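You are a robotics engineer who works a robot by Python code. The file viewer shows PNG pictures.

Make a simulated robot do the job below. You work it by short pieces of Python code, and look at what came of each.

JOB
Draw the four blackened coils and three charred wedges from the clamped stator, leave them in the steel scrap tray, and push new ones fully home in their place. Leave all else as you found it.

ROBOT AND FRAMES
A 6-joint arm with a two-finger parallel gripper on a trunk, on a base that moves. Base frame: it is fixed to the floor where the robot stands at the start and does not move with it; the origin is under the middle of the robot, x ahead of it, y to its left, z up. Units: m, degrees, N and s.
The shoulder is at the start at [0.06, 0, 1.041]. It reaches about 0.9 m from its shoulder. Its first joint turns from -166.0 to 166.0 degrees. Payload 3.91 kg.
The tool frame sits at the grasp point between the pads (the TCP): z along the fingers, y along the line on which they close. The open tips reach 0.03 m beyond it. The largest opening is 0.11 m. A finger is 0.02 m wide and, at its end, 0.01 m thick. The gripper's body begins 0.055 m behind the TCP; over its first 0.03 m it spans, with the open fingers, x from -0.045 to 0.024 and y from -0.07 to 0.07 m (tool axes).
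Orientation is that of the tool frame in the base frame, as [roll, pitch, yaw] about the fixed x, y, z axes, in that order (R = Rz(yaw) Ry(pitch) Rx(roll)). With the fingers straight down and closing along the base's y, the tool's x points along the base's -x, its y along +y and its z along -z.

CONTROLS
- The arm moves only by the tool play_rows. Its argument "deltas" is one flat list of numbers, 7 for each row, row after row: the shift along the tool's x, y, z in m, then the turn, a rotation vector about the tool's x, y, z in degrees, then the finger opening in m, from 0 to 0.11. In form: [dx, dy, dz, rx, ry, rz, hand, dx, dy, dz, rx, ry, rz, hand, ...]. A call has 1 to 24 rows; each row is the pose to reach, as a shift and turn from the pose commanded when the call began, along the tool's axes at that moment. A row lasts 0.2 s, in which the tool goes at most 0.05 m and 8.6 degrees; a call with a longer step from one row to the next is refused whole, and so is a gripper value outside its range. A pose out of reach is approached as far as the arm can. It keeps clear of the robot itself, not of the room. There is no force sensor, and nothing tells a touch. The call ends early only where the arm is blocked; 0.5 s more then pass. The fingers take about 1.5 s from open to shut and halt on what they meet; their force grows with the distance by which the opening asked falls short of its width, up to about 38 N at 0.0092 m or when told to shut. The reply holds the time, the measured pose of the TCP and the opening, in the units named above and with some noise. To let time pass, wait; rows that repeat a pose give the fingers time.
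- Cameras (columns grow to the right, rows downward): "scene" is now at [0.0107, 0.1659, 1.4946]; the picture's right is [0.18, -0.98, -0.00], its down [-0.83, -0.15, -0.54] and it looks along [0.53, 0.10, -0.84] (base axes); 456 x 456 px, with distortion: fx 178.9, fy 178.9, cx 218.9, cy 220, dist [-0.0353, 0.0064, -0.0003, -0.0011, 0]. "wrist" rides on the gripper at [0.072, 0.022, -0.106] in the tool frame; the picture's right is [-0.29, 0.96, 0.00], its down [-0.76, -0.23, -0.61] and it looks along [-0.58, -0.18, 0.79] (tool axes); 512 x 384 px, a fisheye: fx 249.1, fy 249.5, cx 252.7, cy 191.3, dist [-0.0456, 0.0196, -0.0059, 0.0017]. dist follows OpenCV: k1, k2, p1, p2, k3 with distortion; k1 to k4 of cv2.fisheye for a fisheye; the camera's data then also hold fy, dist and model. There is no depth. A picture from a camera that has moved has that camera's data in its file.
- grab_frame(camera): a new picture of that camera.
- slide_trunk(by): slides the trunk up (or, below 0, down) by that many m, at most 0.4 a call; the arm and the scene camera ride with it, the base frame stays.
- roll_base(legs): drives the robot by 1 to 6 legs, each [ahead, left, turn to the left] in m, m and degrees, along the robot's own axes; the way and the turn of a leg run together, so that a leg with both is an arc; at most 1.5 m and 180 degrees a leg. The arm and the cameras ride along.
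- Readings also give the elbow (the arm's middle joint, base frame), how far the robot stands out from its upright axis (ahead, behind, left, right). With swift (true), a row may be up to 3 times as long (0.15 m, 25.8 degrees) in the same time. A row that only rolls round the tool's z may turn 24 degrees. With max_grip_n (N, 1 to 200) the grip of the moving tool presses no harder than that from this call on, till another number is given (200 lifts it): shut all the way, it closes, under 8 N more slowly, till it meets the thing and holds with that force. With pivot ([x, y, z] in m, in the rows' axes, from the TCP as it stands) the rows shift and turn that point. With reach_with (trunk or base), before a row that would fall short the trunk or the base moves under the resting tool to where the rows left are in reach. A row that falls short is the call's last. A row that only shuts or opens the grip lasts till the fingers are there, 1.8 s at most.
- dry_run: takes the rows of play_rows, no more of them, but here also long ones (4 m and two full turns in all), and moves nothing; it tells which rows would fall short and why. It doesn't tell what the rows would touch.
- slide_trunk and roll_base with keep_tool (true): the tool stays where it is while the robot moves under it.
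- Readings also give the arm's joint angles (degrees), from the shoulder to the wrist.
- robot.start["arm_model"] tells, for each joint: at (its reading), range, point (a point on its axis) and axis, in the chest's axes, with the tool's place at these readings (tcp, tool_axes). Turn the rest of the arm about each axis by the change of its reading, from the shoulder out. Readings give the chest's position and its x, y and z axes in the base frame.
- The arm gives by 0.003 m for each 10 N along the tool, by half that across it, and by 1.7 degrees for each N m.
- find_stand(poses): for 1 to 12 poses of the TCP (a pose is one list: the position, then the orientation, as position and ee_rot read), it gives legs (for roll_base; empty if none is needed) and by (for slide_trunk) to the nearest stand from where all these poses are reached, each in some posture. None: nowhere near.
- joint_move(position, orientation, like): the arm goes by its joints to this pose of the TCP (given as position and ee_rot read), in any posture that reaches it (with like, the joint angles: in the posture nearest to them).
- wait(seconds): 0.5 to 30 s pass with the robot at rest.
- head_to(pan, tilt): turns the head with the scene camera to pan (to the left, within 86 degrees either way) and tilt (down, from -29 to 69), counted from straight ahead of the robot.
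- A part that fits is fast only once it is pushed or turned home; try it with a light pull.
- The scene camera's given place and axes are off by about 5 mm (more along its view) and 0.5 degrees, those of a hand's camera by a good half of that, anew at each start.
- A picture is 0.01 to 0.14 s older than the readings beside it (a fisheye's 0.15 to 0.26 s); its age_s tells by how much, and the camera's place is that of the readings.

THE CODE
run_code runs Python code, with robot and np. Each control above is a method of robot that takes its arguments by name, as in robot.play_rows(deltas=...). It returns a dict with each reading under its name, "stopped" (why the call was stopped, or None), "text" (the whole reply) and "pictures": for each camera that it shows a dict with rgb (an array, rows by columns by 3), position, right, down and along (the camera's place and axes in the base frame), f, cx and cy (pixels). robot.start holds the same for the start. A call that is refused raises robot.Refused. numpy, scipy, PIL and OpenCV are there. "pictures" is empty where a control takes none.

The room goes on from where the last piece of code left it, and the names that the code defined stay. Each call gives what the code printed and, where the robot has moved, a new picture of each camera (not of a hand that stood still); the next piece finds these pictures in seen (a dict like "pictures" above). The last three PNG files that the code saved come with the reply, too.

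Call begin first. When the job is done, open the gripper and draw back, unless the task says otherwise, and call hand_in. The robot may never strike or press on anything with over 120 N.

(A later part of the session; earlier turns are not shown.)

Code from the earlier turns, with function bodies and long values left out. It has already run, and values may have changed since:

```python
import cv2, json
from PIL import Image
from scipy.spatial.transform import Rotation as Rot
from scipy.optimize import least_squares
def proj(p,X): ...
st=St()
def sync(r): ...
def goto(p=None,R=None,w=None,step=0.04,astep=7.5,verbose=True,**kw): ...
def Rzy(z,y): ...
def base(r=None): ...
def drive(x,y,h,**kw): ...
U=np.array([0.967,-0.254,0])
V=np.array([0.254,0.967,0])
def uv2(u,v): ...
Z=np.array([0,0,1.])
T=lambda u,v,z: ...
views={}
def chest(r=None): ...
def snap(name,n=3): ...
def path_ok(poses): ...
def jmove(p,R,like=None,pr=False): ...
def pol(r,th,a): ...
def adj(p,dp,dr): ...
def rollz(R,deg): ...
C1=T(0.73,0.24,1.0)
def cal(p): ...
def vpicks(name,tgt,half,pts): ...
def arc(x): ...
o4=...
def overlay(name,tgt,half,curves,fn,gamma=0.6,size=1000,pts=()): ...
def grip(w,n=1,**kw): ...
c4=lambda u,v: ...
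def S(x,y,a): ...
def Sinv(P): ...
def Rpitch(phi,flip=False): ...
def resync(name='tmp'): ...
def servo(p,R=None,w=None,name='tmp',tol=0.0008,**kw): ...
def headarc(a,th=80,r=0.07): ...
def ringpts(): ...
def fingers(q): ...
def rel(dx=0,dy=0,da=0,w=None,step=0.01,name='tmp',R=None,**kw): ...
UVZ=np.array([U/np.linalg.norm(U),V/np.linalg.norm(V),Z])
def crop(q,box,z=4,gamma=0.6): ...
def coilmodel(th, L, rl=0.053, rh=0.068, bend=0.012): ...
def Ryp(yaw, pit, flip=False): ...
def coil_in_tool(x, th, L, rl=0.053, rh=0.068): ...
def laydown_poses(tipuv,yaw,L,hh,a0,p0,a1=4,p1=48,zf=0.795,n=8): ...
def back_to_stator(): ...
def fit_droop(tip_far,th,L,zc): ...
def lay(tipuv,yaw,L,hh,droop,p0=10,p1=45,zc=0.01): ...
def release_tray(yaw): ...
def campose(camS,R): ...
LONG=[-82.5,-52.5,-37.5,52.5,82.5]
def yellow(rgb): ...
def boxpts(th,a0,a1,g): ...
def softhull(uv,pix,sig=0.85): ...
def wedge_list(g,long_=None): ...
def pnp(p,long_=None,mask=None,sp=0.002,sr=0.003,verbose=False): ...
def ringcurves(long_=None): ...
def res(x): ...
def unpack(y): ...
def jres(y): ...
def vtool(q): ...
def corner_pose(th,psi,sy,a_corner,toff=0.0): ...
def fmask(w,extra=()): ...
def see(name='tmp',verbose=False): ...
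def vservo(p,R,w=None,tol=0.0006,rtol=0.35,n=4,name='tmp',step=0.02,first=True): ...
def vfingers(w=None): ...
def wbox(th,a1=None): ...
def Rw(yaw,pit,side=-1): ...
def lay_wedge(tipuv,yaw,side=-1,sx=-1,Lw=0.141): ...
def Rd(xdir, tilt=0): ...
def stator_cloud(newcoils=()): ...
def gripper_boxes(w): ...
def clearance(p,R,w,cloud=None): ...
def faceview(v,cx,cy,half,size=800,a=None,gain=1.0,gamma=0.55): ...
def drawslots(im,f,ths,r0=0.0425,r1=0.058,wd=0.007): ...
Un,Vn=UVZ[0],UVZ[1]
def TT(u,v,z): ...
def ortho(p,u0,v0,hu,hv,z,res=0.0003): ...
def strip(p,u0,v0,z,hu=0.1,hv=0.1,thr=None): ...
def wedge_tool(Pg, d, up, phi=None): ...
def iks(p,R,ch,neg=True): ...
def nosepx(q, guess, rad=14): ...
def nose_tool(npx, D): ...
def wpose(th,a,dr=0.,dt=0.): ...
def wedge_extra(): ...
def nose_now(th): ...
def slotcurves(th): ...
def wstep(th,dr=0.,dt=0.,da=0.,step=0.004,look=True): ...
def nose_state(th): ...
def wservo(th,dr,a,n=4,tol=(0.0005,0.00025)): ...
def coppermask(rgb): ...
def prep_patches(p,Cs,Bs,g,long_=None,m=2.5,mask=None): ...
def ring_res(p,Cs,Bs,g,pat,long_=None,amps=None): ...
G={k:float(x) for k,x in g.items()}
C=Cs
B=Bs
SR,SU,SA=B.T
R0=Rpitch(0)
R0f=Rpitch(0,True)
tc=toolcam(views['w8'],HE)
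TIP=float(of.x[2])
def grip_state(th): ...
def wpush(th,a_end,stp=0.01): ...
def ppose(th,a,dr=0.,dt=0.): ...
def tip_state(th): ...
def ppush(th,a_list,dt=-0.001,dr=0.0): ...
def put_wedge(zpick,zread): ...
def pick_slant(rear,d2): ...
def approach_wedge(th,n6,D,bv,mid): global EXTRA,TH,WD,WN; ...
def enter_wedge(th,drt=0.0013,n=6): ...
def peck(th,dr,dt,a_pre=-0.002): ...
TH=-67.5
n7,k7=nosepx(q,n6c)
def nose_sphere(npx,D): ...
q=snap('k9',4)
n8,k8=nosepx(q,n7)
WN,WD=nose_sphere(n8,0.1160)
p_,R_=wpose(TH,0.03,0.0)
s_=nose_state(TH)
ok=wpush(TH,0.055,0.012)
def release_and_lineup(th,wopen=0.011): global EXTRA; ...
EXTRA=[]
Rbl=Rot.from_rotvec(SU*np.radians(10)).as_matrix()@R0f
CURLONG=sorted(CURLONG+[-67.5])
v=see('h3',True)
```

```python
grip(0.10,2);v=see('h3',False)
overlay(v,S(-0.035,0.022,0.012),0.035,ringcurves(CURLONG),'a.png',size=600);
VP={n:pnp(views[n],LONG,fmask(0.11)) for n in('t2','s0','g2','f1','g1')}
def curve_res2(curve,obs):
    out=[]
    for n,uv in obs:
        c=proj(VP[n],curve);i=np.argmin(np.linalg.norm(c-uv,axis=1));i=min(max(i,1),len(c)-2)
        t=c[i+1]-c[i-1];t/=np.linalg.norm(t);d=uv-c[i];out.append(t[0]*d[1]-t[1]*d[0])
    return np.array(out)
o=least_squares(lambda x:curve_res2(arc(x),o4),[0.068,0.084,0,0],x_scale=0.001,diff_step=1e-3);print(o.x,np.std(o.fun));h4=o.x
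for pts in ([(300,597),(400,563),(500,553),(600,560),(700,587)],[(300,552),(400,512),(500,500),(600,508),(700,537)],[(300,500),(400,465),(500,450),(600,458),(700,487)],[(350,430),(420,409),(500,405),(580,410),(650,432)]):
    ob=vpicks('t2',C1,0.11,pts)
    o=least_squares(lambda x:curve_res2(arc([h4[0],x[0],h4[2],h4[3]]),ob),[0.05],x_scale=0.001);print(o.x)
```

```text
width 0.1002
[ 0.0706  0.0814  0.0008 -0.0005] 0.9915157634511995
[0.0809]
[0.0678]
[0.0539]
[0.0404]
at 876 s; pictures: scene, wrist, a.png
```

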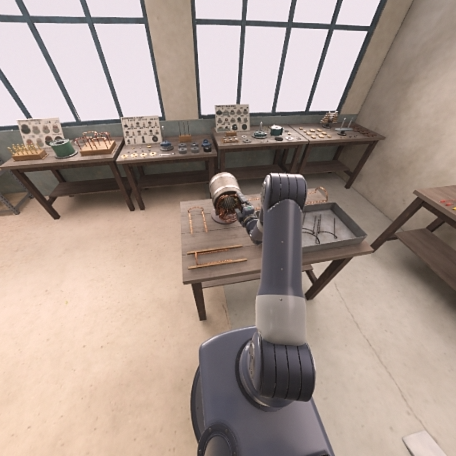

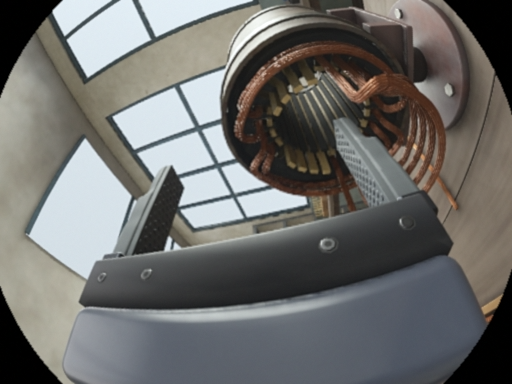

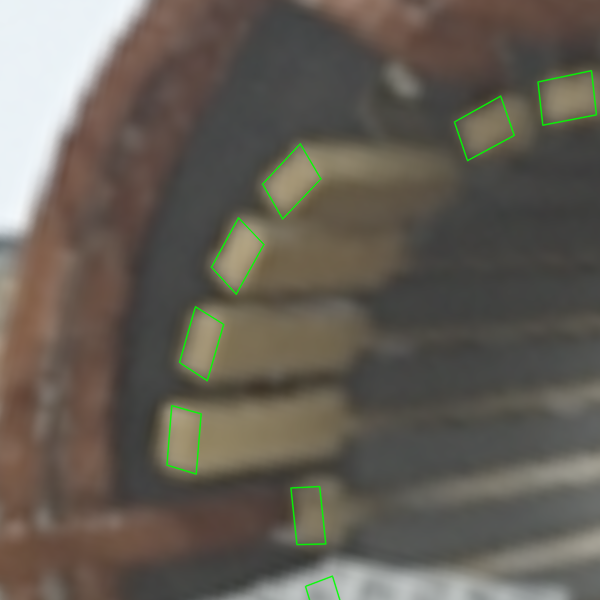

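```python
HA=[0.0404,0.0539,0.0678,0.0812];EXTRA=[]
goto(S(0.02,0.08,0.2),R0f,w=0.11,verbose=False);goto(T(1.0,0.22,1.10),rollz(R0,-90),verbose=False)
r=jmove(T(1.05,0.20,1.10),Rd(U),[0,20,0,110,0,60,0],True)
r=drive(*uv2(1.46,-0.52),165);r=drive(*uv2(1.46,-0.52),75);r=drive(*uv2(0.82,-0.52),75)
r=robot.slide_trunk(by=1.02-chest()[0][2]);sync(r);resync()
r=robot.head_to(pan=0,tilt=50)
P_=[(TT(0.90,0.10,0.91),Rd(-V)),(TT(0.90,0.02,0.89),Rd(-V,25)),(TT(0.64,0.06,0.92),Rd(-V))]
if path_ok(P_):
    for i,x in enumerate(P_): goto(*x,step=0.03,verbose=False);snap('m%d'%i,4)
    im,_,_=ortho(cal(views['m0']),0.90,0.11,0.07,0.13,0.790,0.00025);Image.fromarray(np.clip(im,0,255).astype(np.uint8)).save('a.png')
    im,_,_=ortho(cal(views['m2']),0.64,0.06,0.13,0.08,0.790,0.0003);Image.fromarray(np.clip(im,0,255).astype(np.uint8)).save('b.png')
```

```text
[  2.9  13.8   0.  101.4   0.6  64.9  -3.4] [[1.003, 0.222, 1.103], [0.973, 0.229, 1.066], [0.959, 0.233, 1.041], [0.961, 0.233, 1.03], [0.978, 0.227, 1.035], [1.009, 0.215, 1.058], [1.05, 0.2, 1.1]]
t=884.1 pos=[ 1.0652 -0.0721  1.1007] rot=[-180.     0.3  -15. ] w=0.1099 j=[3.3, 13.5, 0.0, 101.7, 0.6, 64.7, -3.5] stop=None err [-1.   1.2  0.7]
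t=888.0 pos=[ 0.8984 -0.7523  1.0978] rot=[-180.     0.2  -14.3] w=0.1099 j=[1.4, 13.4, 0.0, 101.7, 0.0, 64.7, -1.4] stop=None [  1.2901  -0.867  165.6   ]
t=892.4 pos=[ 1.3821 -0.4731  1.0981] rot=[ 180.     0.2 -103.3] w=0.1099 j=[1.5, 13.4, 0.0, 101.7, 0.1, 64.7, -1.5] stop=None [ 1.2791 -0.8709 76.9   ]
t=896.3 pos=[ 0.776  -0.3156  1.0991] rot=[-179.9    0.2 -105. ] w=0.1099 j=[1.4, 13.4, 0.0, 101.7, 0.1, 64.7, -1.5] stop=None [ 0.6598 -0.7075 75.    ]
[ 7.8 50.7  0.  62.1  0.  67.2 -8.1]
[ 11.2  34.6   0.  100.8  13.9  20.6 -23.5]
[-19.6  47.8   0.   65.6   0.   66.6  19.3]
min |j5| 20.6
at 908 s; pictures: scene, wrist, a.png, b.png
```

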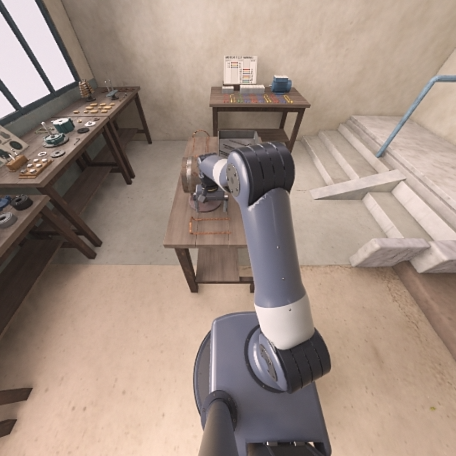

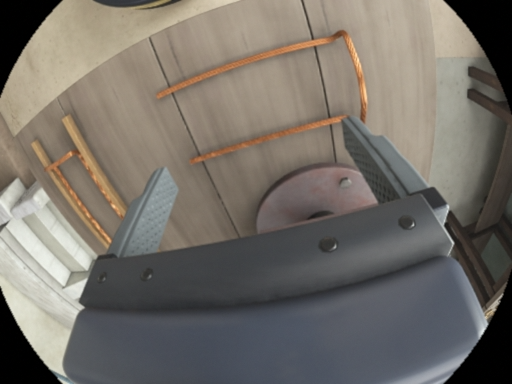

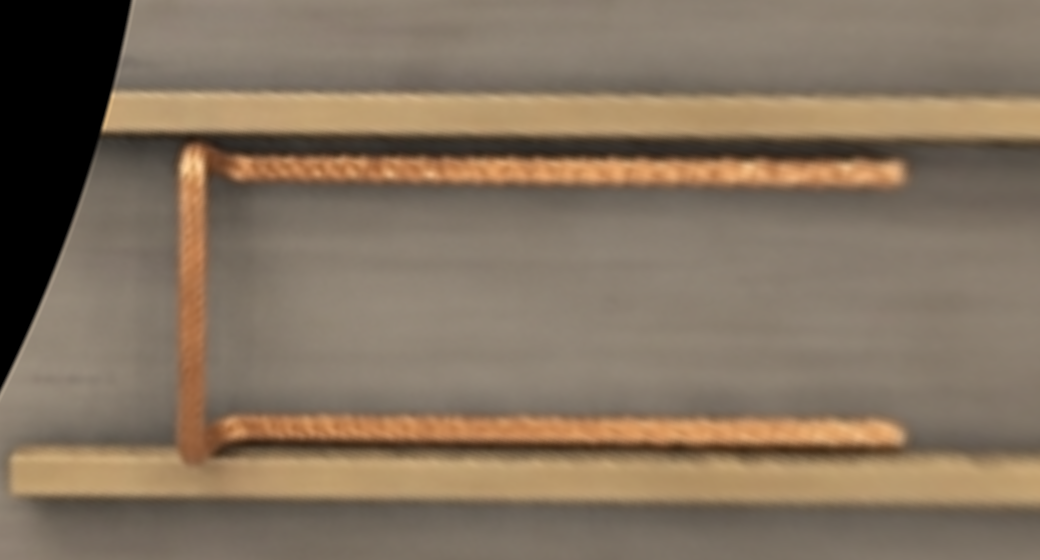

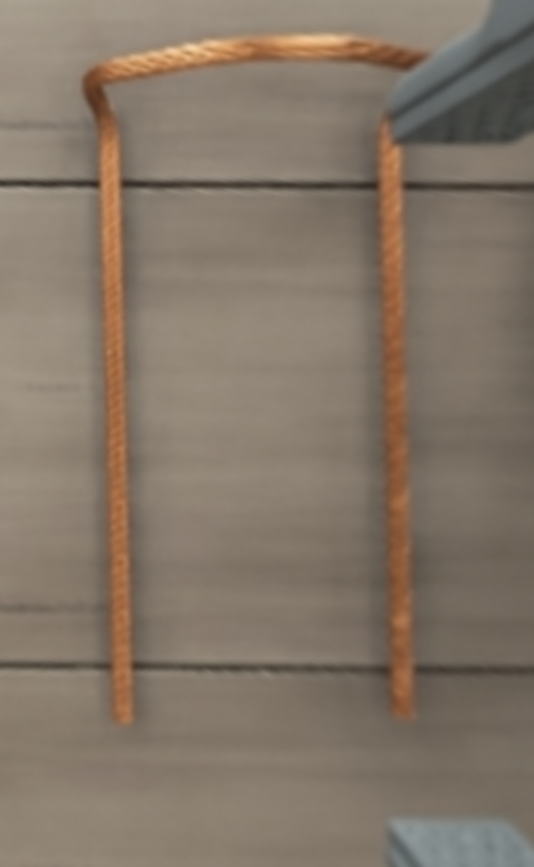

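```python
RL=0.0533;RHc=0.0685;CTH=[37.5,52.5,67.5,82.5];CL=[0.178,0.1918,0.2056,0.219]
def cmodel(k,rl=None,L=None):
    th=CTH[k];L=CL[k] if L is None else L;rl=RL if rl is None else rl;pts=[];bend=0.014;dth=5.0
    for z in np.linspace(-L,-bend,24): pts.append(pol(rl,-th,z))
    fl=[(rl+0.003,th,-0.008),(rl+0.008,th,-0.003),(RHc-0.003,th-1.5,-0.0005)]
    for r_,t,z in fl: pts.append(pol(r_,-t,z))
    for t in np.linspace(-th+dth,th-dth,41): pts.append(pol(RHc,t,0))
    for r_,t,z in fl[::-1]: pts.append(pol(r_,t,z))
    for z in np.linspace(-bend,-L,24): pts.append(pol(rl,th,z))
    return np.array(pts)
def sim(k,R,gp_coil,gp_tool,w,atip=0.0):
    # R tool orientation in stator frame; gp_coil point of the coil at gp_tool
    M=cmodel(k)+[0,0,CL[k]+atip];p=np.array(gp_coil)+[0,0,CL[k]+atip]-R@np.array(gp_tool)
    im=np.full((384,512,3),40,np.uint8);tl=lambda X:(np.array(X)-p)@R
    def line(X,c,t): cv2.polylines(im,[np.round(proj(tc,tl(X))).astype(np.int32)],False,c,t)
    line([pol(0.045,t,0) for t in range(0,361,10)],(200,200,0),3)
    for a in(0.014,0.028):
        for sg in(1,-1): line([pol(0.068,sg*t,a) for t in range(10,170,5)],(120,60,30),6)
    for j in range(k): line(cmodel(j)[22:-22]+[0,0,HA[j]],(150,80,40),6)
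    line(M[:24],(230,130,60),5);line(M[-24:],(230,130,60),5);line(M[23:-23],(255,170,90),11)
    im[fmask(w)>0]=(110,110,130)
    for X in(M[0],M[-1]): cv2.circle(im,tuple(int(x) for x in proj(tc,tl(X))),3,(0,255,0),-1)
    return im
def RS(phi,flip): return B.T@Rpitch(phi,flip)
rows=[]
for k,phis in((0,(15,30,45)),(1,(30,45,90))):
    for flip in(False,True):
        rows.append(np.hstack([sim(k,RS(ph,flip),[0,RHc,0],[0,0,0.014],0.006)[0:300,20:440] for ph in phis]))
Image.fromarray(np.vstack(rows)).save('a.png')
```

```text
at 908 s; pictures: a.png
```

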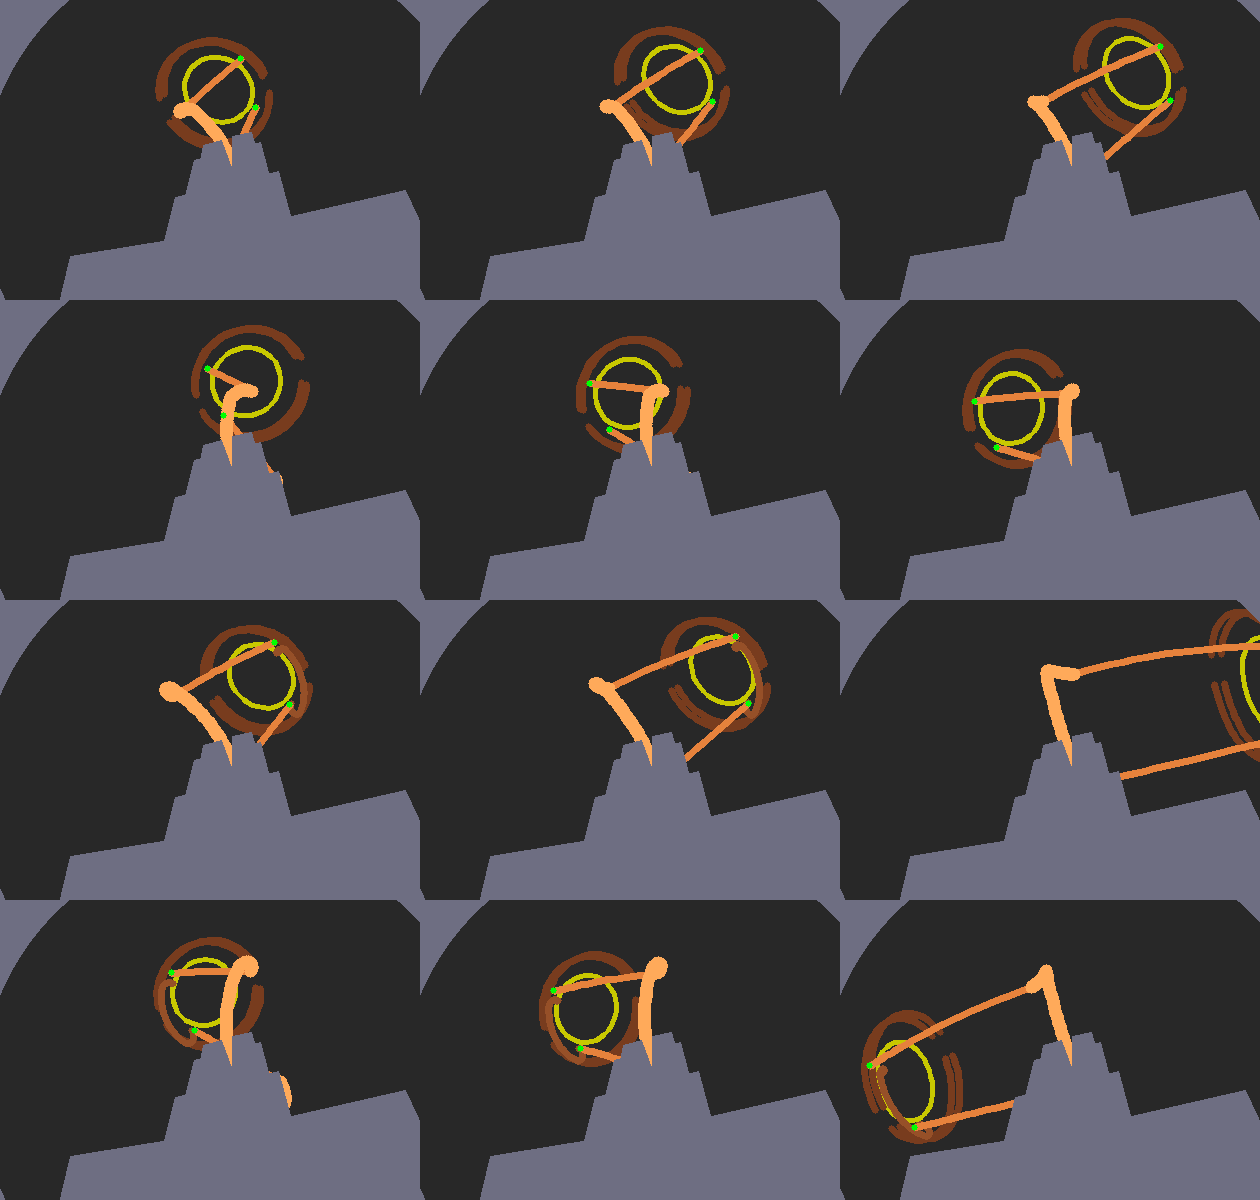

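```python
def crown_tool(Pc,d,phi,zc=0.014):
    c,s_=np.cos(np.radians(phi)),np.sin(np.radians(phi));R=Rzy(d*c-Z*s_,d*s_+Z*c)
    return Pc-R@np.array([0,0.0005,zc]),R
def coilW(k,Pc,d):
    Bc=np.array([np.cross(Z,-d),Z,-d]).T;return (cmodel(k)-[0,RHc,0])@Bc.T+Pc
d1=Vn*np.cos(0.0105)+Un*np.sin(0.0105);Pc1=TT(0.9045,0.028,0.8157)
p1,R1=crown_tool(Pc1,d1,25)
goto(TT(0.80,-0.02,1.02),Rd(-V),verbose=False)
r=jmove(TT(0.88,0.0,0.98),R1,[0,30,0,130,0,-50,90],True)
P_=[(p1-R1[:,2]*0.06+Z*0.02,R1),(p1-R1[:,2]*0.03,R1),(p1,R1)]
if path_ok(P_):
    goto(*P_[0],w=0.02,step=0.02,verbose=False);goto(*P_[1],step=0.01);q=snap('m3');v=cal(q);st.v=v;st.vp,st.vR=vtool(v)
    print(UVZ@st.vp,UVZ@(p1-R1[:,2]*0.03))
    overlay(v,Pc1+d1*0.03,0.075,[coilW(0,Pc1,d1)]+vfingers(),'a.png',gamma=0.8,size=900)
```

```text
[ 11.7  23.4   0.  123.7 -19.1 -33.2 101.4] [[0.799, -0.02, 1.021], [0.827, 0.001, 0.992], [0.852, 0.016, 0.972], [0.87, 0.024, 0.962], [0.881, 0.024, 0.961], [0.884, 0.016, 0.967], [0.88, 0.0, 0.98]]
t=913.4 pos=[ 0.8511 -0.2234  0.98  ] rot=[115.    0.1 164.6] w=0.1099 j=[11.6, 23.6, 0.0, 123.7, -18.6, -33.3, 100.9] stop=None err [-0.   0.2  0. ]
[ 19.   47.    0.  128.1 -19.5 -60.4  91.8]
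[ 17.2  54.2   0.  122.  -17.4 -61.3  91.3]
[ 15.6  56.7   0.  116.7 -16.3 -58.7  92. ]
min |j5| 40.2
t=916.5 pos=[ 0.8699 -0.2404  0.8332] rot=[115.    0.2 164.7] w=0.0196 j=[17.0, 54.1, 0.0, 122.2, -17.1, -61.4, 91.1] stop=None err [-1.4  1.  -0.6]
[ 0.9028 -0.0092  0.8343] [ 0.9041 -0.0121  0.8338]
at 917 s; pictures: scene, wrist, a.png
```

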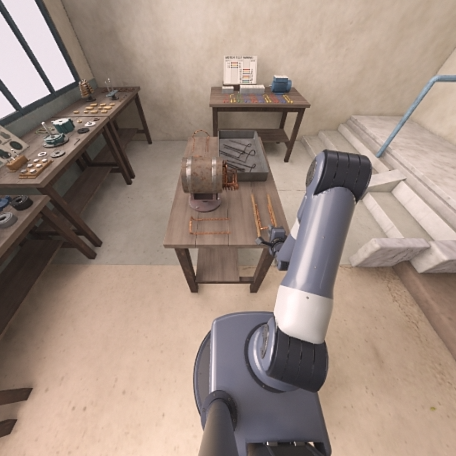

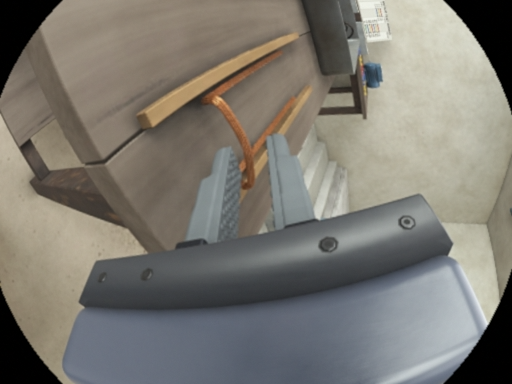

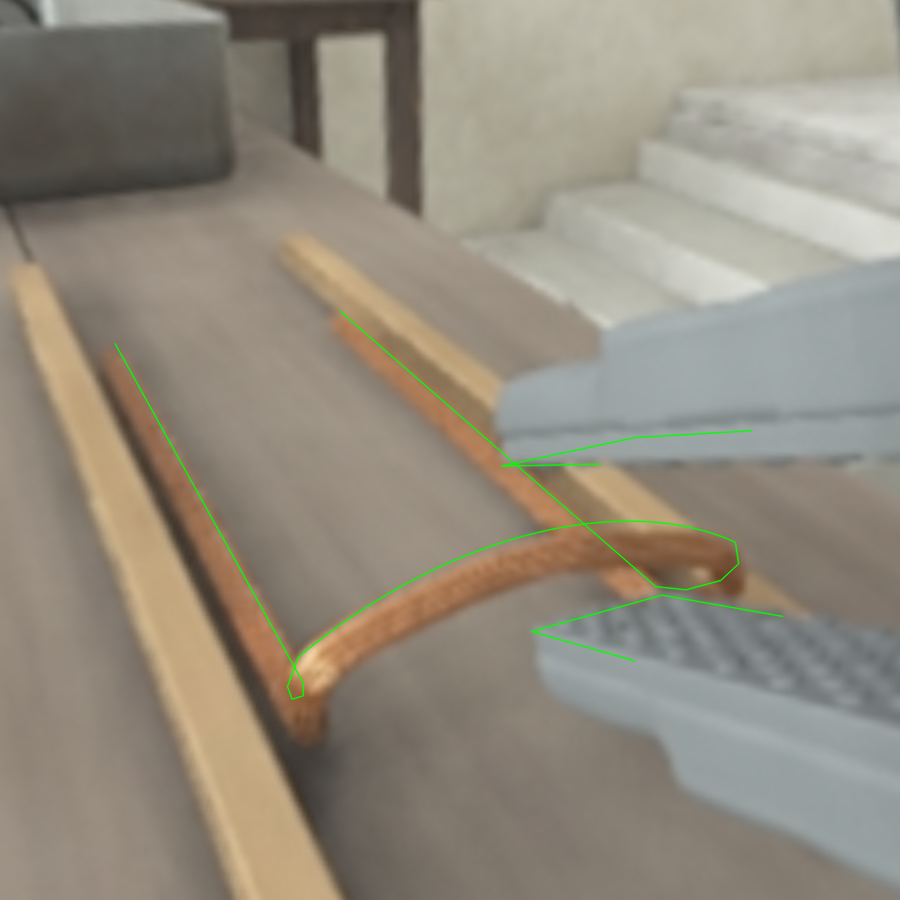

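```python
from scipy.ndimage import map_coordinates
def copperness(rgb):
    r,g,b=[rgb[...,i].astype(np.float32) for i in range(3)];return (r-g)/(np.sqrt(r+g+b+30))*20
def cmodel2(k,rl,L,rh,n=14):
    th=CTH[k];legs=[np.array([pol(rl,sg*th,z) for z in np.linspace(-L,-0.022,n)]) for sg in(-1,1)]
    head=np.array([pol(rh,t,0) for t in np.linspace(-th+9,th-9,n+4)]);return legs+[head]
def measure(p,segs,mask=None,rad=0.0035,wide=2.0):
    Cp=copperness(p['rgb']);obs=[]
    for si,X in enumerate(segs):
        uv=proj(p,X);tn=np.gradient(uv,axis=0);tn/=np.linalg.norm(tn,axis=1)[:,None];nm=np.c_[-tn[:,1],tn[:,0]]
        hw=rad*p['f']/np.linalg.norm(X-p['position'],axis=1)
        for i in range(len(X)):
            if si<2 and i==0: continue
            ts=np.arange(-(hw[i]*1.3+wide+1.5),hw[i]*1.3+wide+1.6,0.25);P=uv[i]+ts[:,None]*nm[i]
            if P.min()<2 or P[:,0].max()>509 or P[:,1].max()>381: continue
            if mask is not None and mask[P[:,1].round().astype(int),P[:,0].round().astype(int)].any(): continue
            pr=np.mean([map_coordinates(Cp,(P+tn[i]*o)[:,::-1].T,order=1) for o in(-1.5,0,1.5)],0);j=np.argmax(pr);bg=max(pr[:3].mean(),pr[-3:].mean())
            if pr[j]-bg<12: continue
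            t1=(pr[j]+pr[:3].mean())/2;t2=(pr[j]+pr[-3:].mean())/2
            a=np.nonzero(pr[:j+1]>t1)[0][0];b=j+np.nonzero(pr[j:]>t2)[0][-1]
            if a==0 or b==len(pr)-1: continue
            ea=ts[a]-0.25*(pr[a]-t1)/(pr[a]-pr[a-1]+1e-6);eb=ts[b]+0.25*(pr[b]-t2)/(pr[b]-pr[b+1]+1e-6)
            obs.append((si,i,uv[i]+nm[i]*(ea+eb)/2,nm[i],(eb-ea)/hw[i]*rad,1.0 if si<2 else 0.5))
        if si<2:
            ts=np.arange(-wide-4,wide+7,0.25);P=uv[0]+ts[:,None]*tn[0]
            if P.min()<2 or P[:,0].max()>509 or P[:,1].max()>381: continue
            if mask is not None and mask[P[:,1].round().astype(int),P[:,0].round().astype(int)].any(): continue
            pr=map_coordinates(Cp,P[:,::-1].T,order=1);lo,hi=pr[:4].mean(),pr[-12:].mean()
            if hi-lo>12:
                a=np.nonzero(pr>(lo+hi)/2)[0][0];vd=X[0]-p['position'];vd/=np.linalg.norm(vd);ax=(X[0]-X[1])/np.linalg.norm(X[0]-X[1])
                obs.append((si,0,uv[0]+tn[0]*(ts[a]+0.75*hw[0]*abs(vd@ax)),tn[0],0,1.0))
    return obs
def obs_res(p,segs,obs):
    uv=[proj(p,X) for X in segs];return np.array([(uv[si][i]-q_)@n_*wt/0.4 for si,i,q_,n_,_,wt in obs])
def place(segs,rh,Pc,Rm): return [(X-[0,rh,0])@Rm.T+Pc for X in segs]
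def fit_table(k,vn,Pc,d,shape=False,its=(7,4,2,2)):
    x=np.zeros(7+6*len(vn));MKS=[fmask(views[n]['w']) for n in vn]
    def un(x):
        dd=Rot.from_euler('z',x[3]).apply(d);Rm=np.array([np.cross(Z,-dd),Z,-dd]).T
        rl,L,rh=RL+x[4],CL[k]+x[5],RHc+x[6];return place(cmodel2(k,rl,L,rh),rh,Pc+x[:3],Rm),[adj(cal(views[n]),e[:3],e[3:]) for n,e in zip(vn,x[7:].reshape(-1,6))],dd
    for wd in its:
        segs,ps,_=un(x);O=[measure(p,segs,m,wide=wd) for p,m in zip(ps,MKS)]
        def f(y):
            x=y*1e-3;segs,ps,_=un(x);E=x[7:].reshape(-1,6)
            return np.concatenate([obs_res(p,segs,o) for p,o in zip(ps,O)]+[(E[:,:3]/0.001).ravel(),(E[:,3:]/0.003).ravel(),x[4:7]/(0.003 if shape else 0.0002),x[:4]/0.05])
        o=least_squares(f,x*1e3,loss='soft_l1');x=o.x*1e-3
    segs,ps,dd=un(x);print('n',[len(o_) for o_ in O],'rms',np.sqrt(np.mean(o.fun**2)).round(2),'shape',x[4:7]*1e3,'crown',UVZ@(Pc+x[:3]),'legz',segs[0][0][2].round(4))
    print('widths',[[round(float(np.median([q[4] for q in o_ if q[0]==si and q[1]>0] or [0]))*1e3,1) for si in range(3)] for o_ in O])
    return Pc+x[:3],dd,ps,segs
Pc1b,d1b,ps,segs=fit_table(0,['m0','m1','m3'],Pc1-Z*0.002,d1,True)
print(x if False else '',[np.round(UVZ@(p['position']-cal(views[n])['position'])*1e3,1) for p,n in zip(ps,['m0','m1','m3'])])
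st.v=ps[2];st.v['w']=0.0196;st.vp,st.vR=vtool(ps[2]);overlay(ps[2],Pc1+d1*0.03,0.075,segs+vfingers(),'a.png',gamma=0.8,size=700);
```

```text
n [44, 42, 33] rms 0.43 shape [1.0358 0.9177 0.4051] crown [0.9047 0.028  0.811 ] legz 0.7852
widths [[6.8, 6.7, 5.9], [6.3, 6.5, 5.9], [5.5, 6.3, 5.7]]
 [array([-0. , -0. , -0.1]), array([-0.5,  0.1,  0.1]), array([ 0.5, -0. , -0. ])]
at 917 s; pictures: a.png
```

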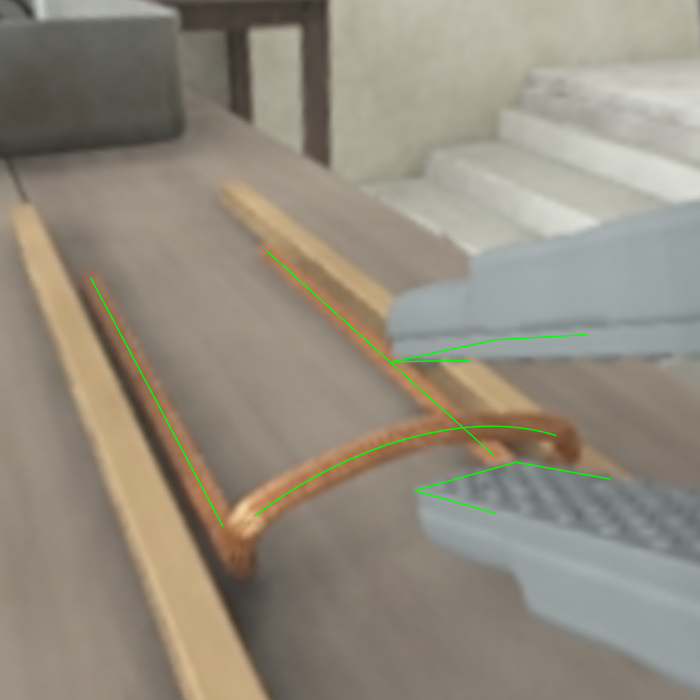

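```python
RL=0.054;RHc=0.0688;CL=[0.1788,0.1926,0.2064,0.220]
p1,R1=crown_tool(Pc1b,d1b,25)
off=st.p-st.vp;print(off)
goto(p1+off-R1[:,2]*0.02,R1,w=0.018,step=0.008,verbose=False);goto(p1+off,step=0.005,verbose=False);q=snap('m4')
def fit_hand(k,q,x0=None,its=(9,5,3,2,2),zc=0.014,phi=25,pr=True,sp=0.002):
    # coil pose in the tool frame: crown position and rotation
    p=dict(tc);p['rgb']=q['rgb'];m=fmask(q['w'])
    c,s_=np.cos(np.radians(phi)),np.sin(np.radians(phi));d=np.array([0,s_,c]);up=np.array([0,c,-s_]);Rm0=np.array([np.cross(up,-d),up,-d]).T
    P0=np.array([0,0.0005,zc]);x=np.zeros(6) if x0 is None else np.array(x0)
    un=lambda x:(P0+x[:3],Rot.from_rotvec(x[3:]).as_matrix()@Rm0)
    for wd in its:
        segs=place(cmodel2(k,RL,CL[k],RHc),RHc,*un(x));O=measure(p,segs,m,wide=wd)
        f=lambda y:np.r_[obs_res(p,place(cmodel2(k,RL,CL[k],RHc),RHc,*un(y*1e-3)),O),y[:3]*1e-3/np.array([0.004,sp,0.004]),y[3:]*1e-3/0.2]
        o=least_squares(f,x*1e3,loss='soft_l1');x=o.x*1e-3
    segs=place(cmodel2(k,RL,CL[k],RHc),RHc,*un(x))
    if pr: print('hand fit n',[sum(q_[0]==i for q_ in O) for i in range(3)],'tips',sum(q_[0]<2 and q_[1]==0 for q_ in O),'rms',np.sqrt(np.mean(o.fun**2)).round(2),'pos',np.round(x[:3]*1e3,1),'rot',np.round(np.degrees(x[3:]),2),'tips',np.round(segs[0][0]*1e3,1),np.round(segs[1][0]*1e3,1))
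    return x,un(x),segs
def draw_hand(q,segs,fn,box=(130,10,360,200),z=4):
    im=crop(q,box,z,0.7)
    for X in segs: cv2.polylines(im,[np.round(((proj(tc,X)-box[:2]+.5)*z-.5)*16).astype(np.int32)],False,(0,255,0),1,cv2.LINE_AA,4)
    Image.fromarray(im).save(fn)
xh,_,segs=fit_hand(0,q,sp=0.004)
```

```text
[ 0.0001 -0.003  -0.0005]
hand fit n [14, 7, 8] tips 2 rms 0.32 pos [ 0.9  1.5 -0.6] rot [ 0.09 -0.31 -0.18] tips [ 32.9  53.7 186.7] [-32.8  53.9 186.3]
at 920 s; pictures: scene, wrist
```

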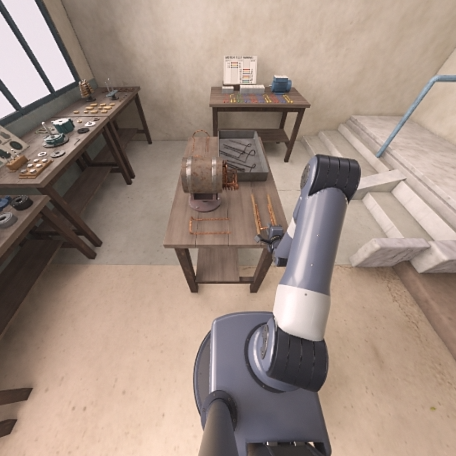

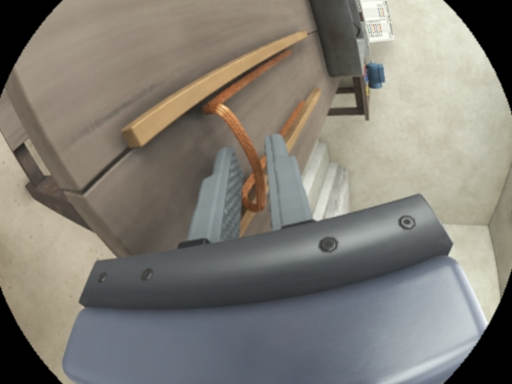

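```python
goto(st.p+st.R@np.array([0.0005,0.0013,0]),step=0.005,verbose=False);grip(0.0,2);q=snap('m5');xh,_,segs=fit_hand(0,q)
goto(st.p+Z*0.02,step=0.004,verbose=False);goto(st.p+Z*0.08-Vn*0.03,step=0.012,verbose=False);q=snap('m6');xh,(PcT,RmT),segs=fit_hand(0,q,xh)
draw_hand(q,segs,'a.png');print(q['w'])
```

```text
width 0.005
hand fit n [14, 8, 4] tips 2 rms 0.33 pos [ 0.6  0.7 -2.4] rot [ 0.17 -0.38 -1.19] tips [ 33.4  52.1 185. ] [-32.3  53.5 184.5]
hand fit n [14, 8, 4] tips 2 rms 0.31 pos [ 0.7  0.8 -2.4] rot [ 0.36 -0.38 -1.52] tips [ 33.8  51.4 185.1] [-31.9  53.1 184.7]
0.005
at 925 s; pictures: scene, wrist, a.png
```

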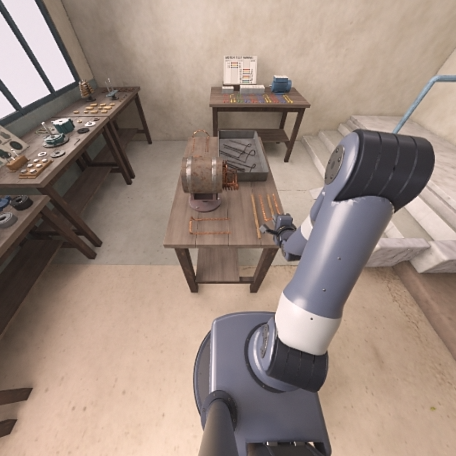

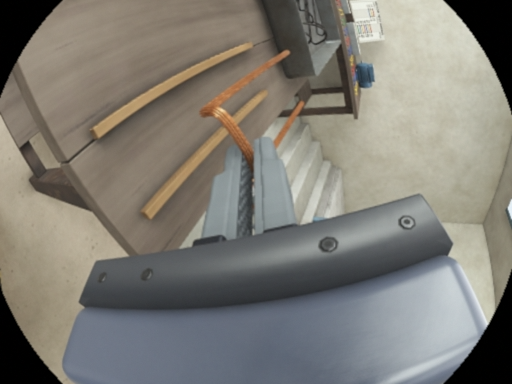

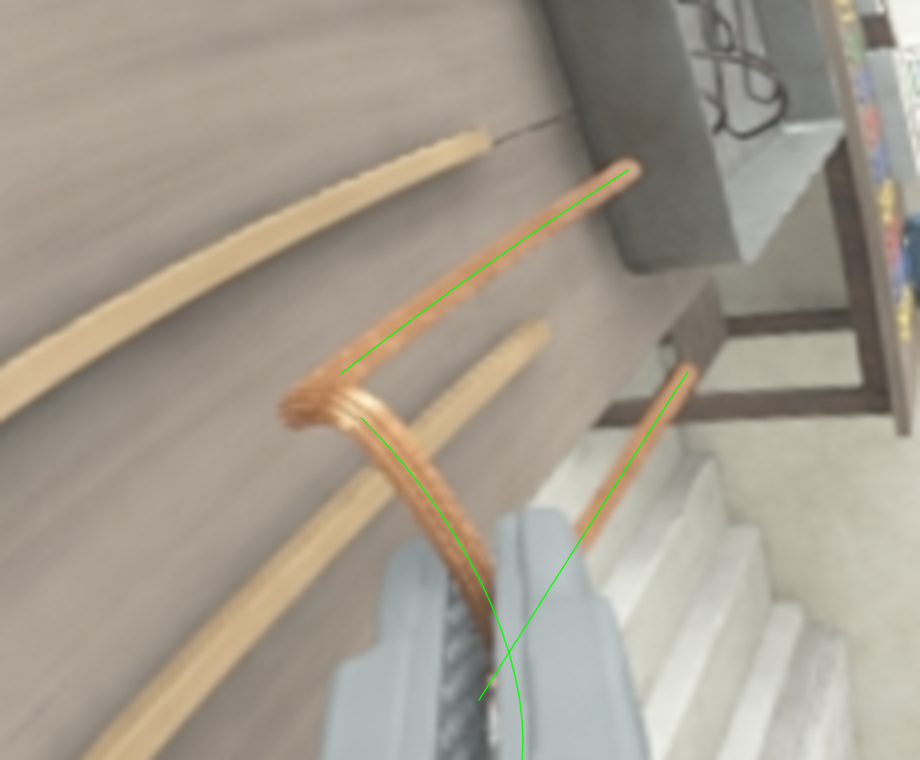

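```python
def carry_pose(R,ahead=0.45,z=1.06):
    b=base();a=np.radians(b[2]);return np.array([b[0]+ahead*np.cos(a),b[1]+ahead*np.sin(a),z])
goto(st.p+Z*0.08,step=0.02,verbose=False)
r=robot.slide_trunk(by=0.115);sync(r);resync();print(UVZ@st.p)
goto(carry_pose(st.R,0.45,1.05),step=0.02)
r=drive(*uv2(1.48,-0.52),75);r=drive(*uv2(1.48,-0.52),165);r=drive(*uv2(1.48,0.24),165);resync()
r=robot.head_to(pan=-10,tilt=45)
q=snap('m7');xh,(PcT,RmT),segs=fit_hand(0,q,xh,its=(5,3,2));draw_hand(q,segs,'a.png',z=3)
```

```text
[ 0.9069 -0.0162  1.1119]
t=930.9 pos=[ 0.7743 -0.2751  1.051 ] rot=[115.2   0.4 164.7] w=0.0050 j=[-1.5, 27.9, 0.0, 137.6, 2.3, -50.3, 89.1] stop=None err [-2.1 -2.2  1. ]
t=934.5 pos=[ 1.4316 -0.4546  1.0501] rot=[115.2   0.2 164.4] w=0.0050 j=[-1.4, 27.8, 0.0, 137.6, 2.1, -50.2, 89.2] stop=None [ 1.3186 -0.8823 74.6   ]
t=939.1 pos=[ 0.8632 -0.78    1.0505] rot=[ 115.2    0.3 -103.9] w=0.0050 j=[-1.5, 27.8, 0.0, 137.6, 2.2, -50.2, 89.2] stop=None [  1.295   -0.8798 166.3   ]
t=943.4 pos=[ 1.0764 -0.0238  1.0513] rot=[ 115.2    0.1 -106.7] w=0.0050 j=[1.1, 27.9, 0.0, 137.6, -1.2, -50.3, 90.7] stop=None [  1.5044  -0.142  163.5   ]
hand fit n [0, 1, 4] tips 0 rms 0.34 pos [ 0.3 -0.3 -0.2] rot [ 0.53 -0.09 -1.14] tips [ 33.9  49.9 187.4] [-31.9  51.2 187.3]
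at 946 s; pictures: scene, wrist, a.png
```

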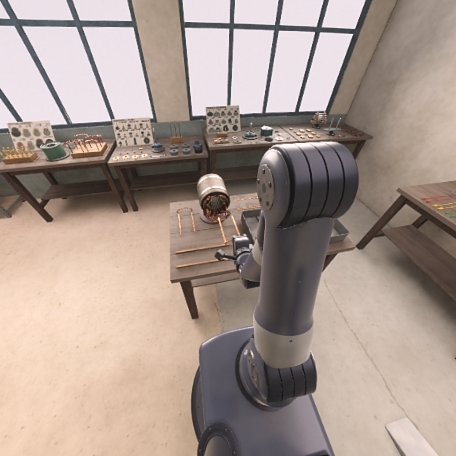

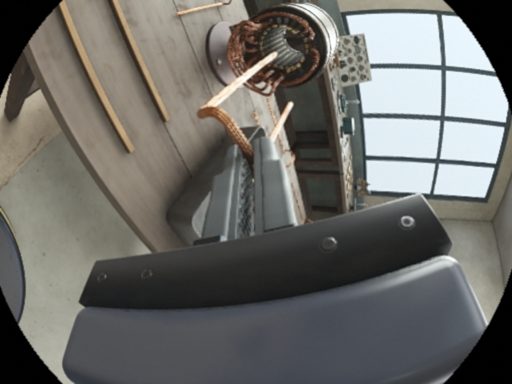

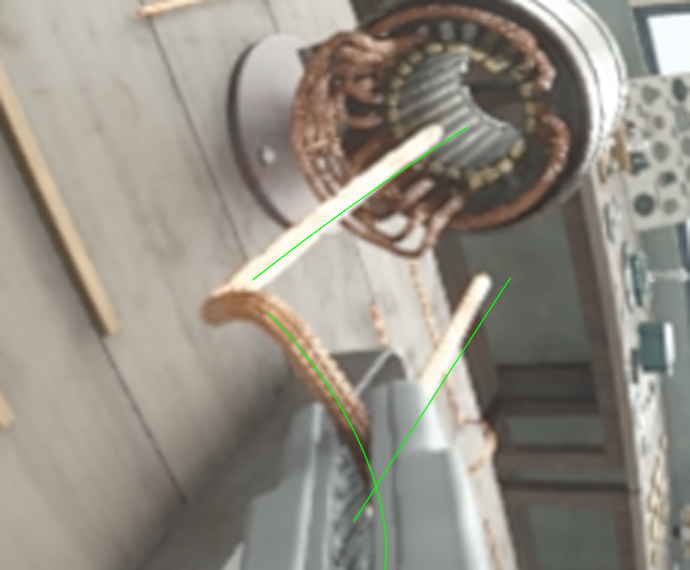

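```python
def copperness(rgb):
    r,g,b=[rgb[...,i].astype(np.float32) for i in range(3)]
    c=(r-g)/(np.sqrt(r+g+b+30))*20
    return np.maximum(c,(np.clip(r,0,240)-130)*0.45*np.clip((r-b+2)/10,0,1))
def pitch_x(x,deg): 
    y=np.array(x).copy();y[3]+=np.radians(deg);return y
x6=fit_hand(0,views['m6'],None)[0]
xh,(PcT,RmT),segs=fit_hand(0,q,pitch_x(x6,3),its=(5,3,2))
robot.wait(seconds=10);q=snap('m7');xh,(PcT,RmT),segs=fit_hand(0,q,xh,its=(5,3,2));draw_hand(q,segs,'a.png',z=3)
```

```text
hand fit n [14, 8, 4] tips 2 rms 0.25 pos [ 0.8  0.8 -1.9] rot [ 0.32 -0.5  -1.72] tips [ 33.7  51.4 185.7] [-32.   53.4 185.1]
hand fit n [12, 7, 4] tips 2 rms 1.07 pos [ 0.9  1.2 -2.7] rot [ 4.85 -0.15 -1.84] tips [ 34.7  37.9 188.1] [-31.  40. 188.]
hand fit n [11, 7, 4] tips 2 rms 0.58 pos [ 1.2  1.3 -3.2] rot [ 5.36 -0.24 -1.81] tips [ 34.7  36.3 188. ] [-31.1  38.4 187.8]
at 956 s; pictures: scene, wrist, a.png
```

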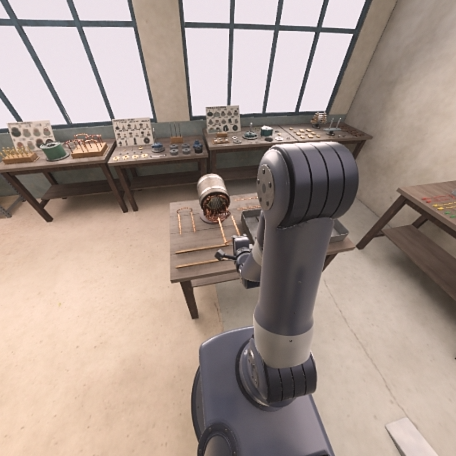

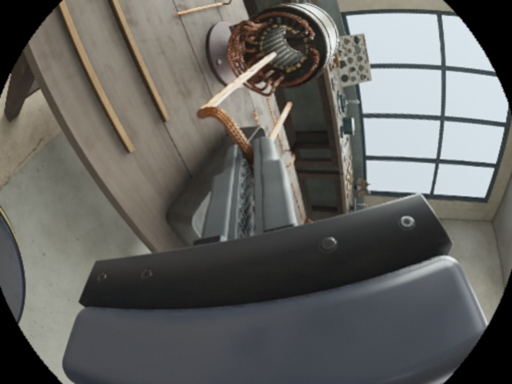

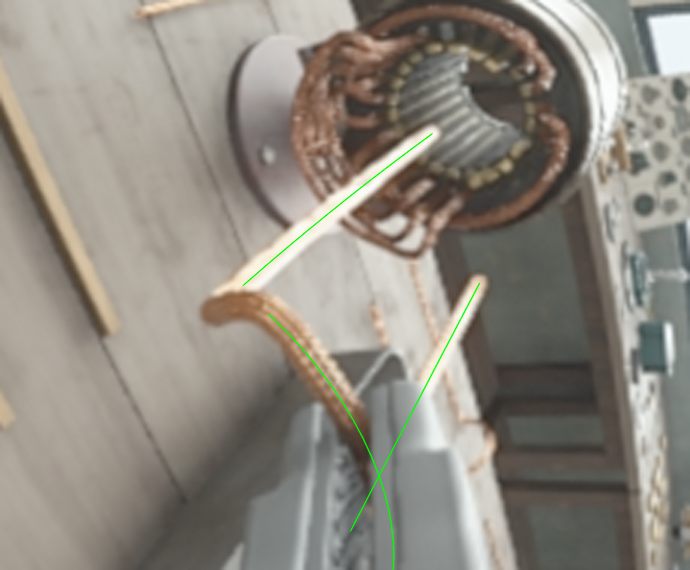

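```python
class CS: pass
cs=CS();cs.k=0;cs.x=xh.copy();cs.phi=25;cs.zc=0.014;cs.Pc,cs.Rm,cs.segs=PcT,RmT,segs;cs.bias=np.zeros(3)
def coil_extra():
    M=(cmodel(cs.k)-[0,RHc,0])@cs.Rm.T+cs.Pc;uv=proj(tc,M);return [(uv[:24],10),(uv[-24:],10),(uv[23:-23],18)]
def cpose(a,dx=0,dy=0,roll=0):
    # tool pose that puts the leg tips at depth a, legs along the axis
    Bm=B@Rot.from_euler('z',roll,degrees=True).as_matrix();R=Bm@cs.Rm.T
    yl=RL*np.cos(np.radians(CTH[cs.k]));mid=cs.Pc+cs.Rm@np.array([0,yl-RHc,-CL[cs.k]])
    return S(dx,0.0535*np.cos(np.radians(CTH[cs.k]))+dy,a)-R@mid,R
def cstate(pr=True):
    th=CTH[cs.k];T_=[Sinv(st.vp+st.vR@cs.segs[i][0]) for i in(0,1)];Rr=B.T@st.vR@cs.Rm;rv=Rot.from_matrix(Rr).as_rotvec(degrees=True)
    E=[T_[i]-pol(0.0535,sg*th,0) for i,sg in((0,-1),(1,1))];m=(E[0]+E[1])/2
    if pr: print('  tips L %s R %s | mid %s | pitch %.2f yaw %.2f roll %.2f | droop %.2f'%(np.round(E[0]*1e3,1),np.round(E[1]*1e3,1),np.round(m*1e3,1),*rv,np.degrees(cs.x[3])),'rc',np.round(B.T@(st.v['rp']-st.p)*1e3,1))
    return m,rv
def csee(fit=True,name='tmp',pr=True):
    global EXTRA
    q=snap(name,3)
    if fit: cs.x,(cs.Pc,cs.Rm),cs.segs=fit_hand(cs.k,q,cs.x,its=(3,2,1.5),zc=cs.zc,phi=cs.phi,pr=pr)
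    EXTRA=coil_extra();v=pnp(q,CURLONG,fmask(q['w'],EXTRA));views[name+'_v']=v;st.v=v;st.vp,st.vR=vtool(v);return cstate()
def cgo(a,dx=0,dy=0,roll=0,step=0.008,rot=True,gain=1.0):
    p,R=cpose(a,dx,dy,roll)
    if rot: dR=R@st.vR.T
    else: dR=np.eye(3)
    yl=RL*np.cos(np.radians(CTH[cs.k]));mid=cs.Pc+cs.Rm@np.array([0,yl-RHc,-CL[cs.k]])
    tgt=p+R@mid;cur=st.vp+st.vR@mid;Rn=dR@st.R
    goto(st.p+st.R@mid+(tgt-cur)*np.array(gain)-Rn@mid,Rn,step=step,astep=2,verbose=False)
def cshow(fn='a.png',half=0.06,size=900):
    th=CTH[cs.k];cur=[X@st.vR.T+st.vp for X in cs.segs[:2]]
    sl=[slotcurves(sg*th)[1] for sg in(-1,1)]
    overlay(st.v,S(0,0.03,0.0),half,sl+[c[:4] for c in cur],fn,size=size,pts=[c[0] for c in cur])
p_,R_=cpose(0.06,0,0.002);print(path_ok([(p_+SA*0.06,R_),(p_,R_),cpose(-0.10)]),clearance(*cpose(-0.10),0.006))
goto(p_+SA*0.06,R_,step=0.015,astep=3,verbose=False);csee();cgo(0.05,0,0.002,step=0.012);csee();cshow()
```

```text
[ -1.6  43.7   0.  128.5   0.3 -63.4  92.5]
[ -1.5  45.1   0.  118.    0.2 -54.4  92.5]
[ -1.3  55.3   0.   86.7  -0.  -33.2  92.6]
min |j5| 33.2
True [ 89 118 139  40  55  34  51]
hand fit n [10, 6, 3] tips 2 rms 0.91 pos [-0.8 -0.4  4.5] rot [ 5.57 -0.02 -3.1 ] tips [ 34.3  33.3 195.7] [-31.4  36.8 195.9]
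  tips L [  0.2  -6.6 116.4] R [  0.8  -5.6 115.7] | mid [  0.5  -6.1 116. ] | pitch -0.51 yaw 0.63 roll 0.80 | droop 5.57 rc [ 2.9 -0.6  1.9]
hand fit n [12, 4, 2] tips 2 rms 0.84 pos [ 1.8  2.  -5.7] rot [ 7.46 -0.54 -2.31] tips [ 34.6  30.3 186.8] [-31.1  32.9 186.3]
  tips L [-2.6  3.2 58.5] R [-2.   2.8 59.1] | mid [-2.3  3.  58.8] | pitch -1.52 yaw -0.53 roll -0.34 | droop 7.46 rc [ 1.4 -1.  -0.9]
at 961 s; pictures: scene, wrist, a.png
```

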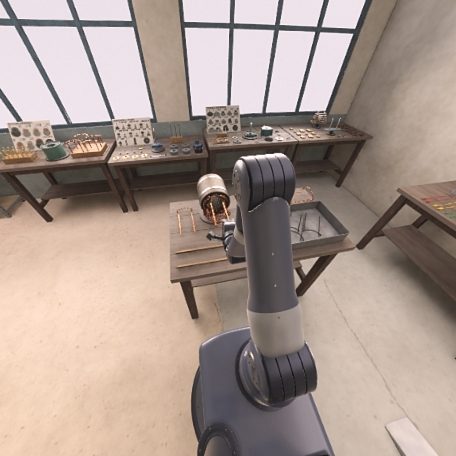

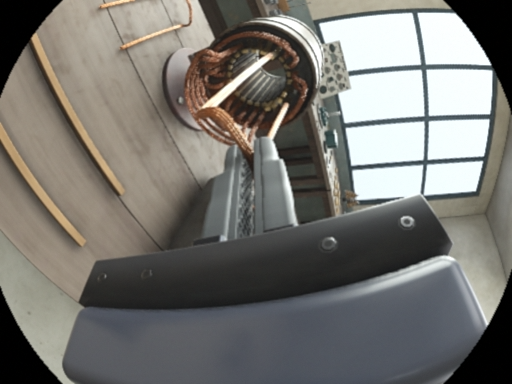

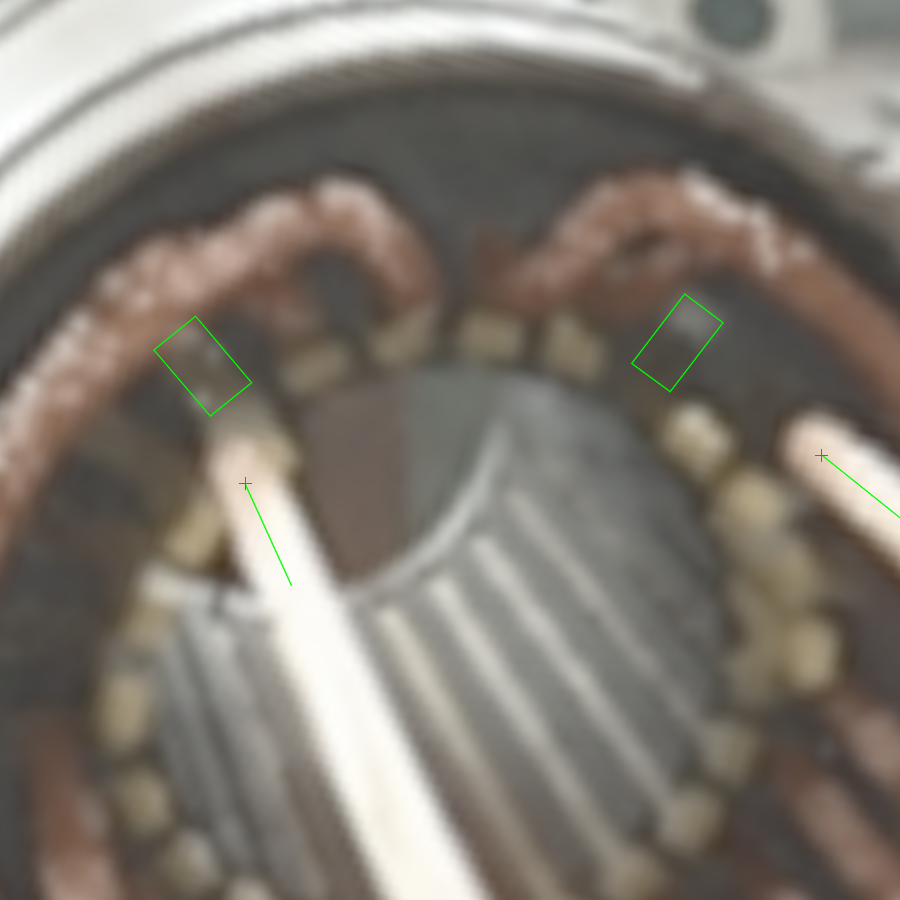

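```python
def fit_hand(k,q,x0=None,its=(9,5,3,2,2),zc=0.014,phi=25,pr=True,sp=0.002,ref=None,frame=None):
    p=dict(tc);p['rgb']=q['rgb'];m=fmask(q['w'])
    if frame is None:
        c,s_=np.cos(np.radians(phi)),np.sin(np.radians(phi));d=np.array([0,s_,c]);up=np.array([0,c,-s_]);Rm0=np.array([np.cross(up,-d),up,-d]).T;P0=np.array([0,0.0005,zc])
    else: P0,Rm0=frame
    x=np.zeros(6) if x0 is None else np.array(x0)
    un=lambda x:(P0+x[:3],Rot.from_rotvec([x[3],0,0]).as_matrix()@Rot.from_rotvec([0,x[4],x[5]]).as_matrix()@Rm0)
    mu=np.zeros(6) if ref is None else ref;sg=np.array([0.004,sp,0.004,0.2,0.2,0.2]) if ref is None else np.array([0.0003,0.0003,0.0004,0.3,0.003,0.005])
    for wd in its:
        segs=place(cmodel2(k,RL,CL[k],RHc),RHc,*un(x));O=measure(p,segs,m,wide=wd)
        O=[(a,b,c_,d_,e,(f_ if ref is None else (1.5 if (a<2 and b==0) else f_*(0.5 if a<2 else 0.0)))) for a,b,c_,d_,e,f_ in O]
        f=lambda y:np.r_[obs_res(p,place(cmodel2(k,RL,CL[k],RHc),RHc,*un(y*1e-3)),O),3*(y*1e-3-mu)/sg/3]
        o=least_squares(f,x*1e3,loss='soft_l1' if ref is None else 'huber',f_scale=1.0 if ref is None else 1.5);x=o.x*1e-3
    segs=place(cmodel2(k,RL,CL[k],RHc),RHc,*un(x))
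    if pr: print('hand n',[sum(q_[0]==i for q_ in O) for i in range(3)],'tipres',[round(float(r_)*0.4/1.5,1) for r_,q_ in zip(o.fun,O) if q_[0]<2 and q_[1]==0],'rms',np.sqrt(np.mean(o.fun**2)).round(2),'pos',np.round(x[:3]*1e3,1),'rot',np.round(np.degrees(x[3:]),2))
    return x,un(x),segs
cs.ref=(fit_hand(0,views['m6'])[0]+fit_hand(0,views['m5'])[0])/2;cs.frame=None
def csee(fit=True,name='tmp',pr=True,its=(3,2,1.5)):
    global EXTRA
    q=snap(name,3)
    if fit: cs.x,(cs.Pc,cs.Rm),cs.segs=fit_hand(cs.k,q,cs.x,its=its,zc=cs.zc,phi=cs.phi,pr=pr,ref=cs.ref,frame=cs.frame)
    EXTRA=coil_extra();v=pnp(q,CURLONG,fmask(q['w'],EXTRA));views[name+'_v']=v;st.v=v;st.vp,st.vR=vtool(v);return cstate()
cs.x=cs.ref.copy();cs.x[3]=np.radians(6.3);csee(its=(4,3,2));cgo(0.035,0,0.002);csee();cshow(half=0.05,size=800)
```

```text
hand n [14, 8, 4] tipres [0.0, -0.0] rms 0.25 pos [ 0.8  0.8 -1.9] rot [ 0.32 -0.51 -1.72]
hand n [14, 8, 4] tipres [0.0, -0.1] rms 0.27 pos [ 0.7  0.7 -2.1] rot [ 0.18 -0.51 -1.33]
hand n [12, 6, 3] tipres [0.2, -0.3] rms 0.59 pos [ 1.   0.7 -2. ] rot [ 7.   -0.44 -1.45]
  tips L [-1.8  2.8 55.5] R [-1.2  1.5 56.3] | mid [-1.5  2.2 55.9] | pitch -1.04 yaw -0.73 roll -1.16 | droop 7.00 rc [ 1.4 -1.  -0.9]
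hand n [13, 4, 4] tipres [-0.1, 0.3] rms 0.9 pos [ 0.7  0.9 -1.8] rot [ 6.77 -0.06 -1.79]
  tips L [ 0.8  2.1 32.6] R [ 1.4  2.3 32.4] | mid [ 1.1  2.2 32.5] | pitch 0.09 yaw 0.18 roll 0.21 | droop 6.77 rc [ 0.8 -0.1 -0.2]
at 963 s; pictures: scene, wrist, a.png
```

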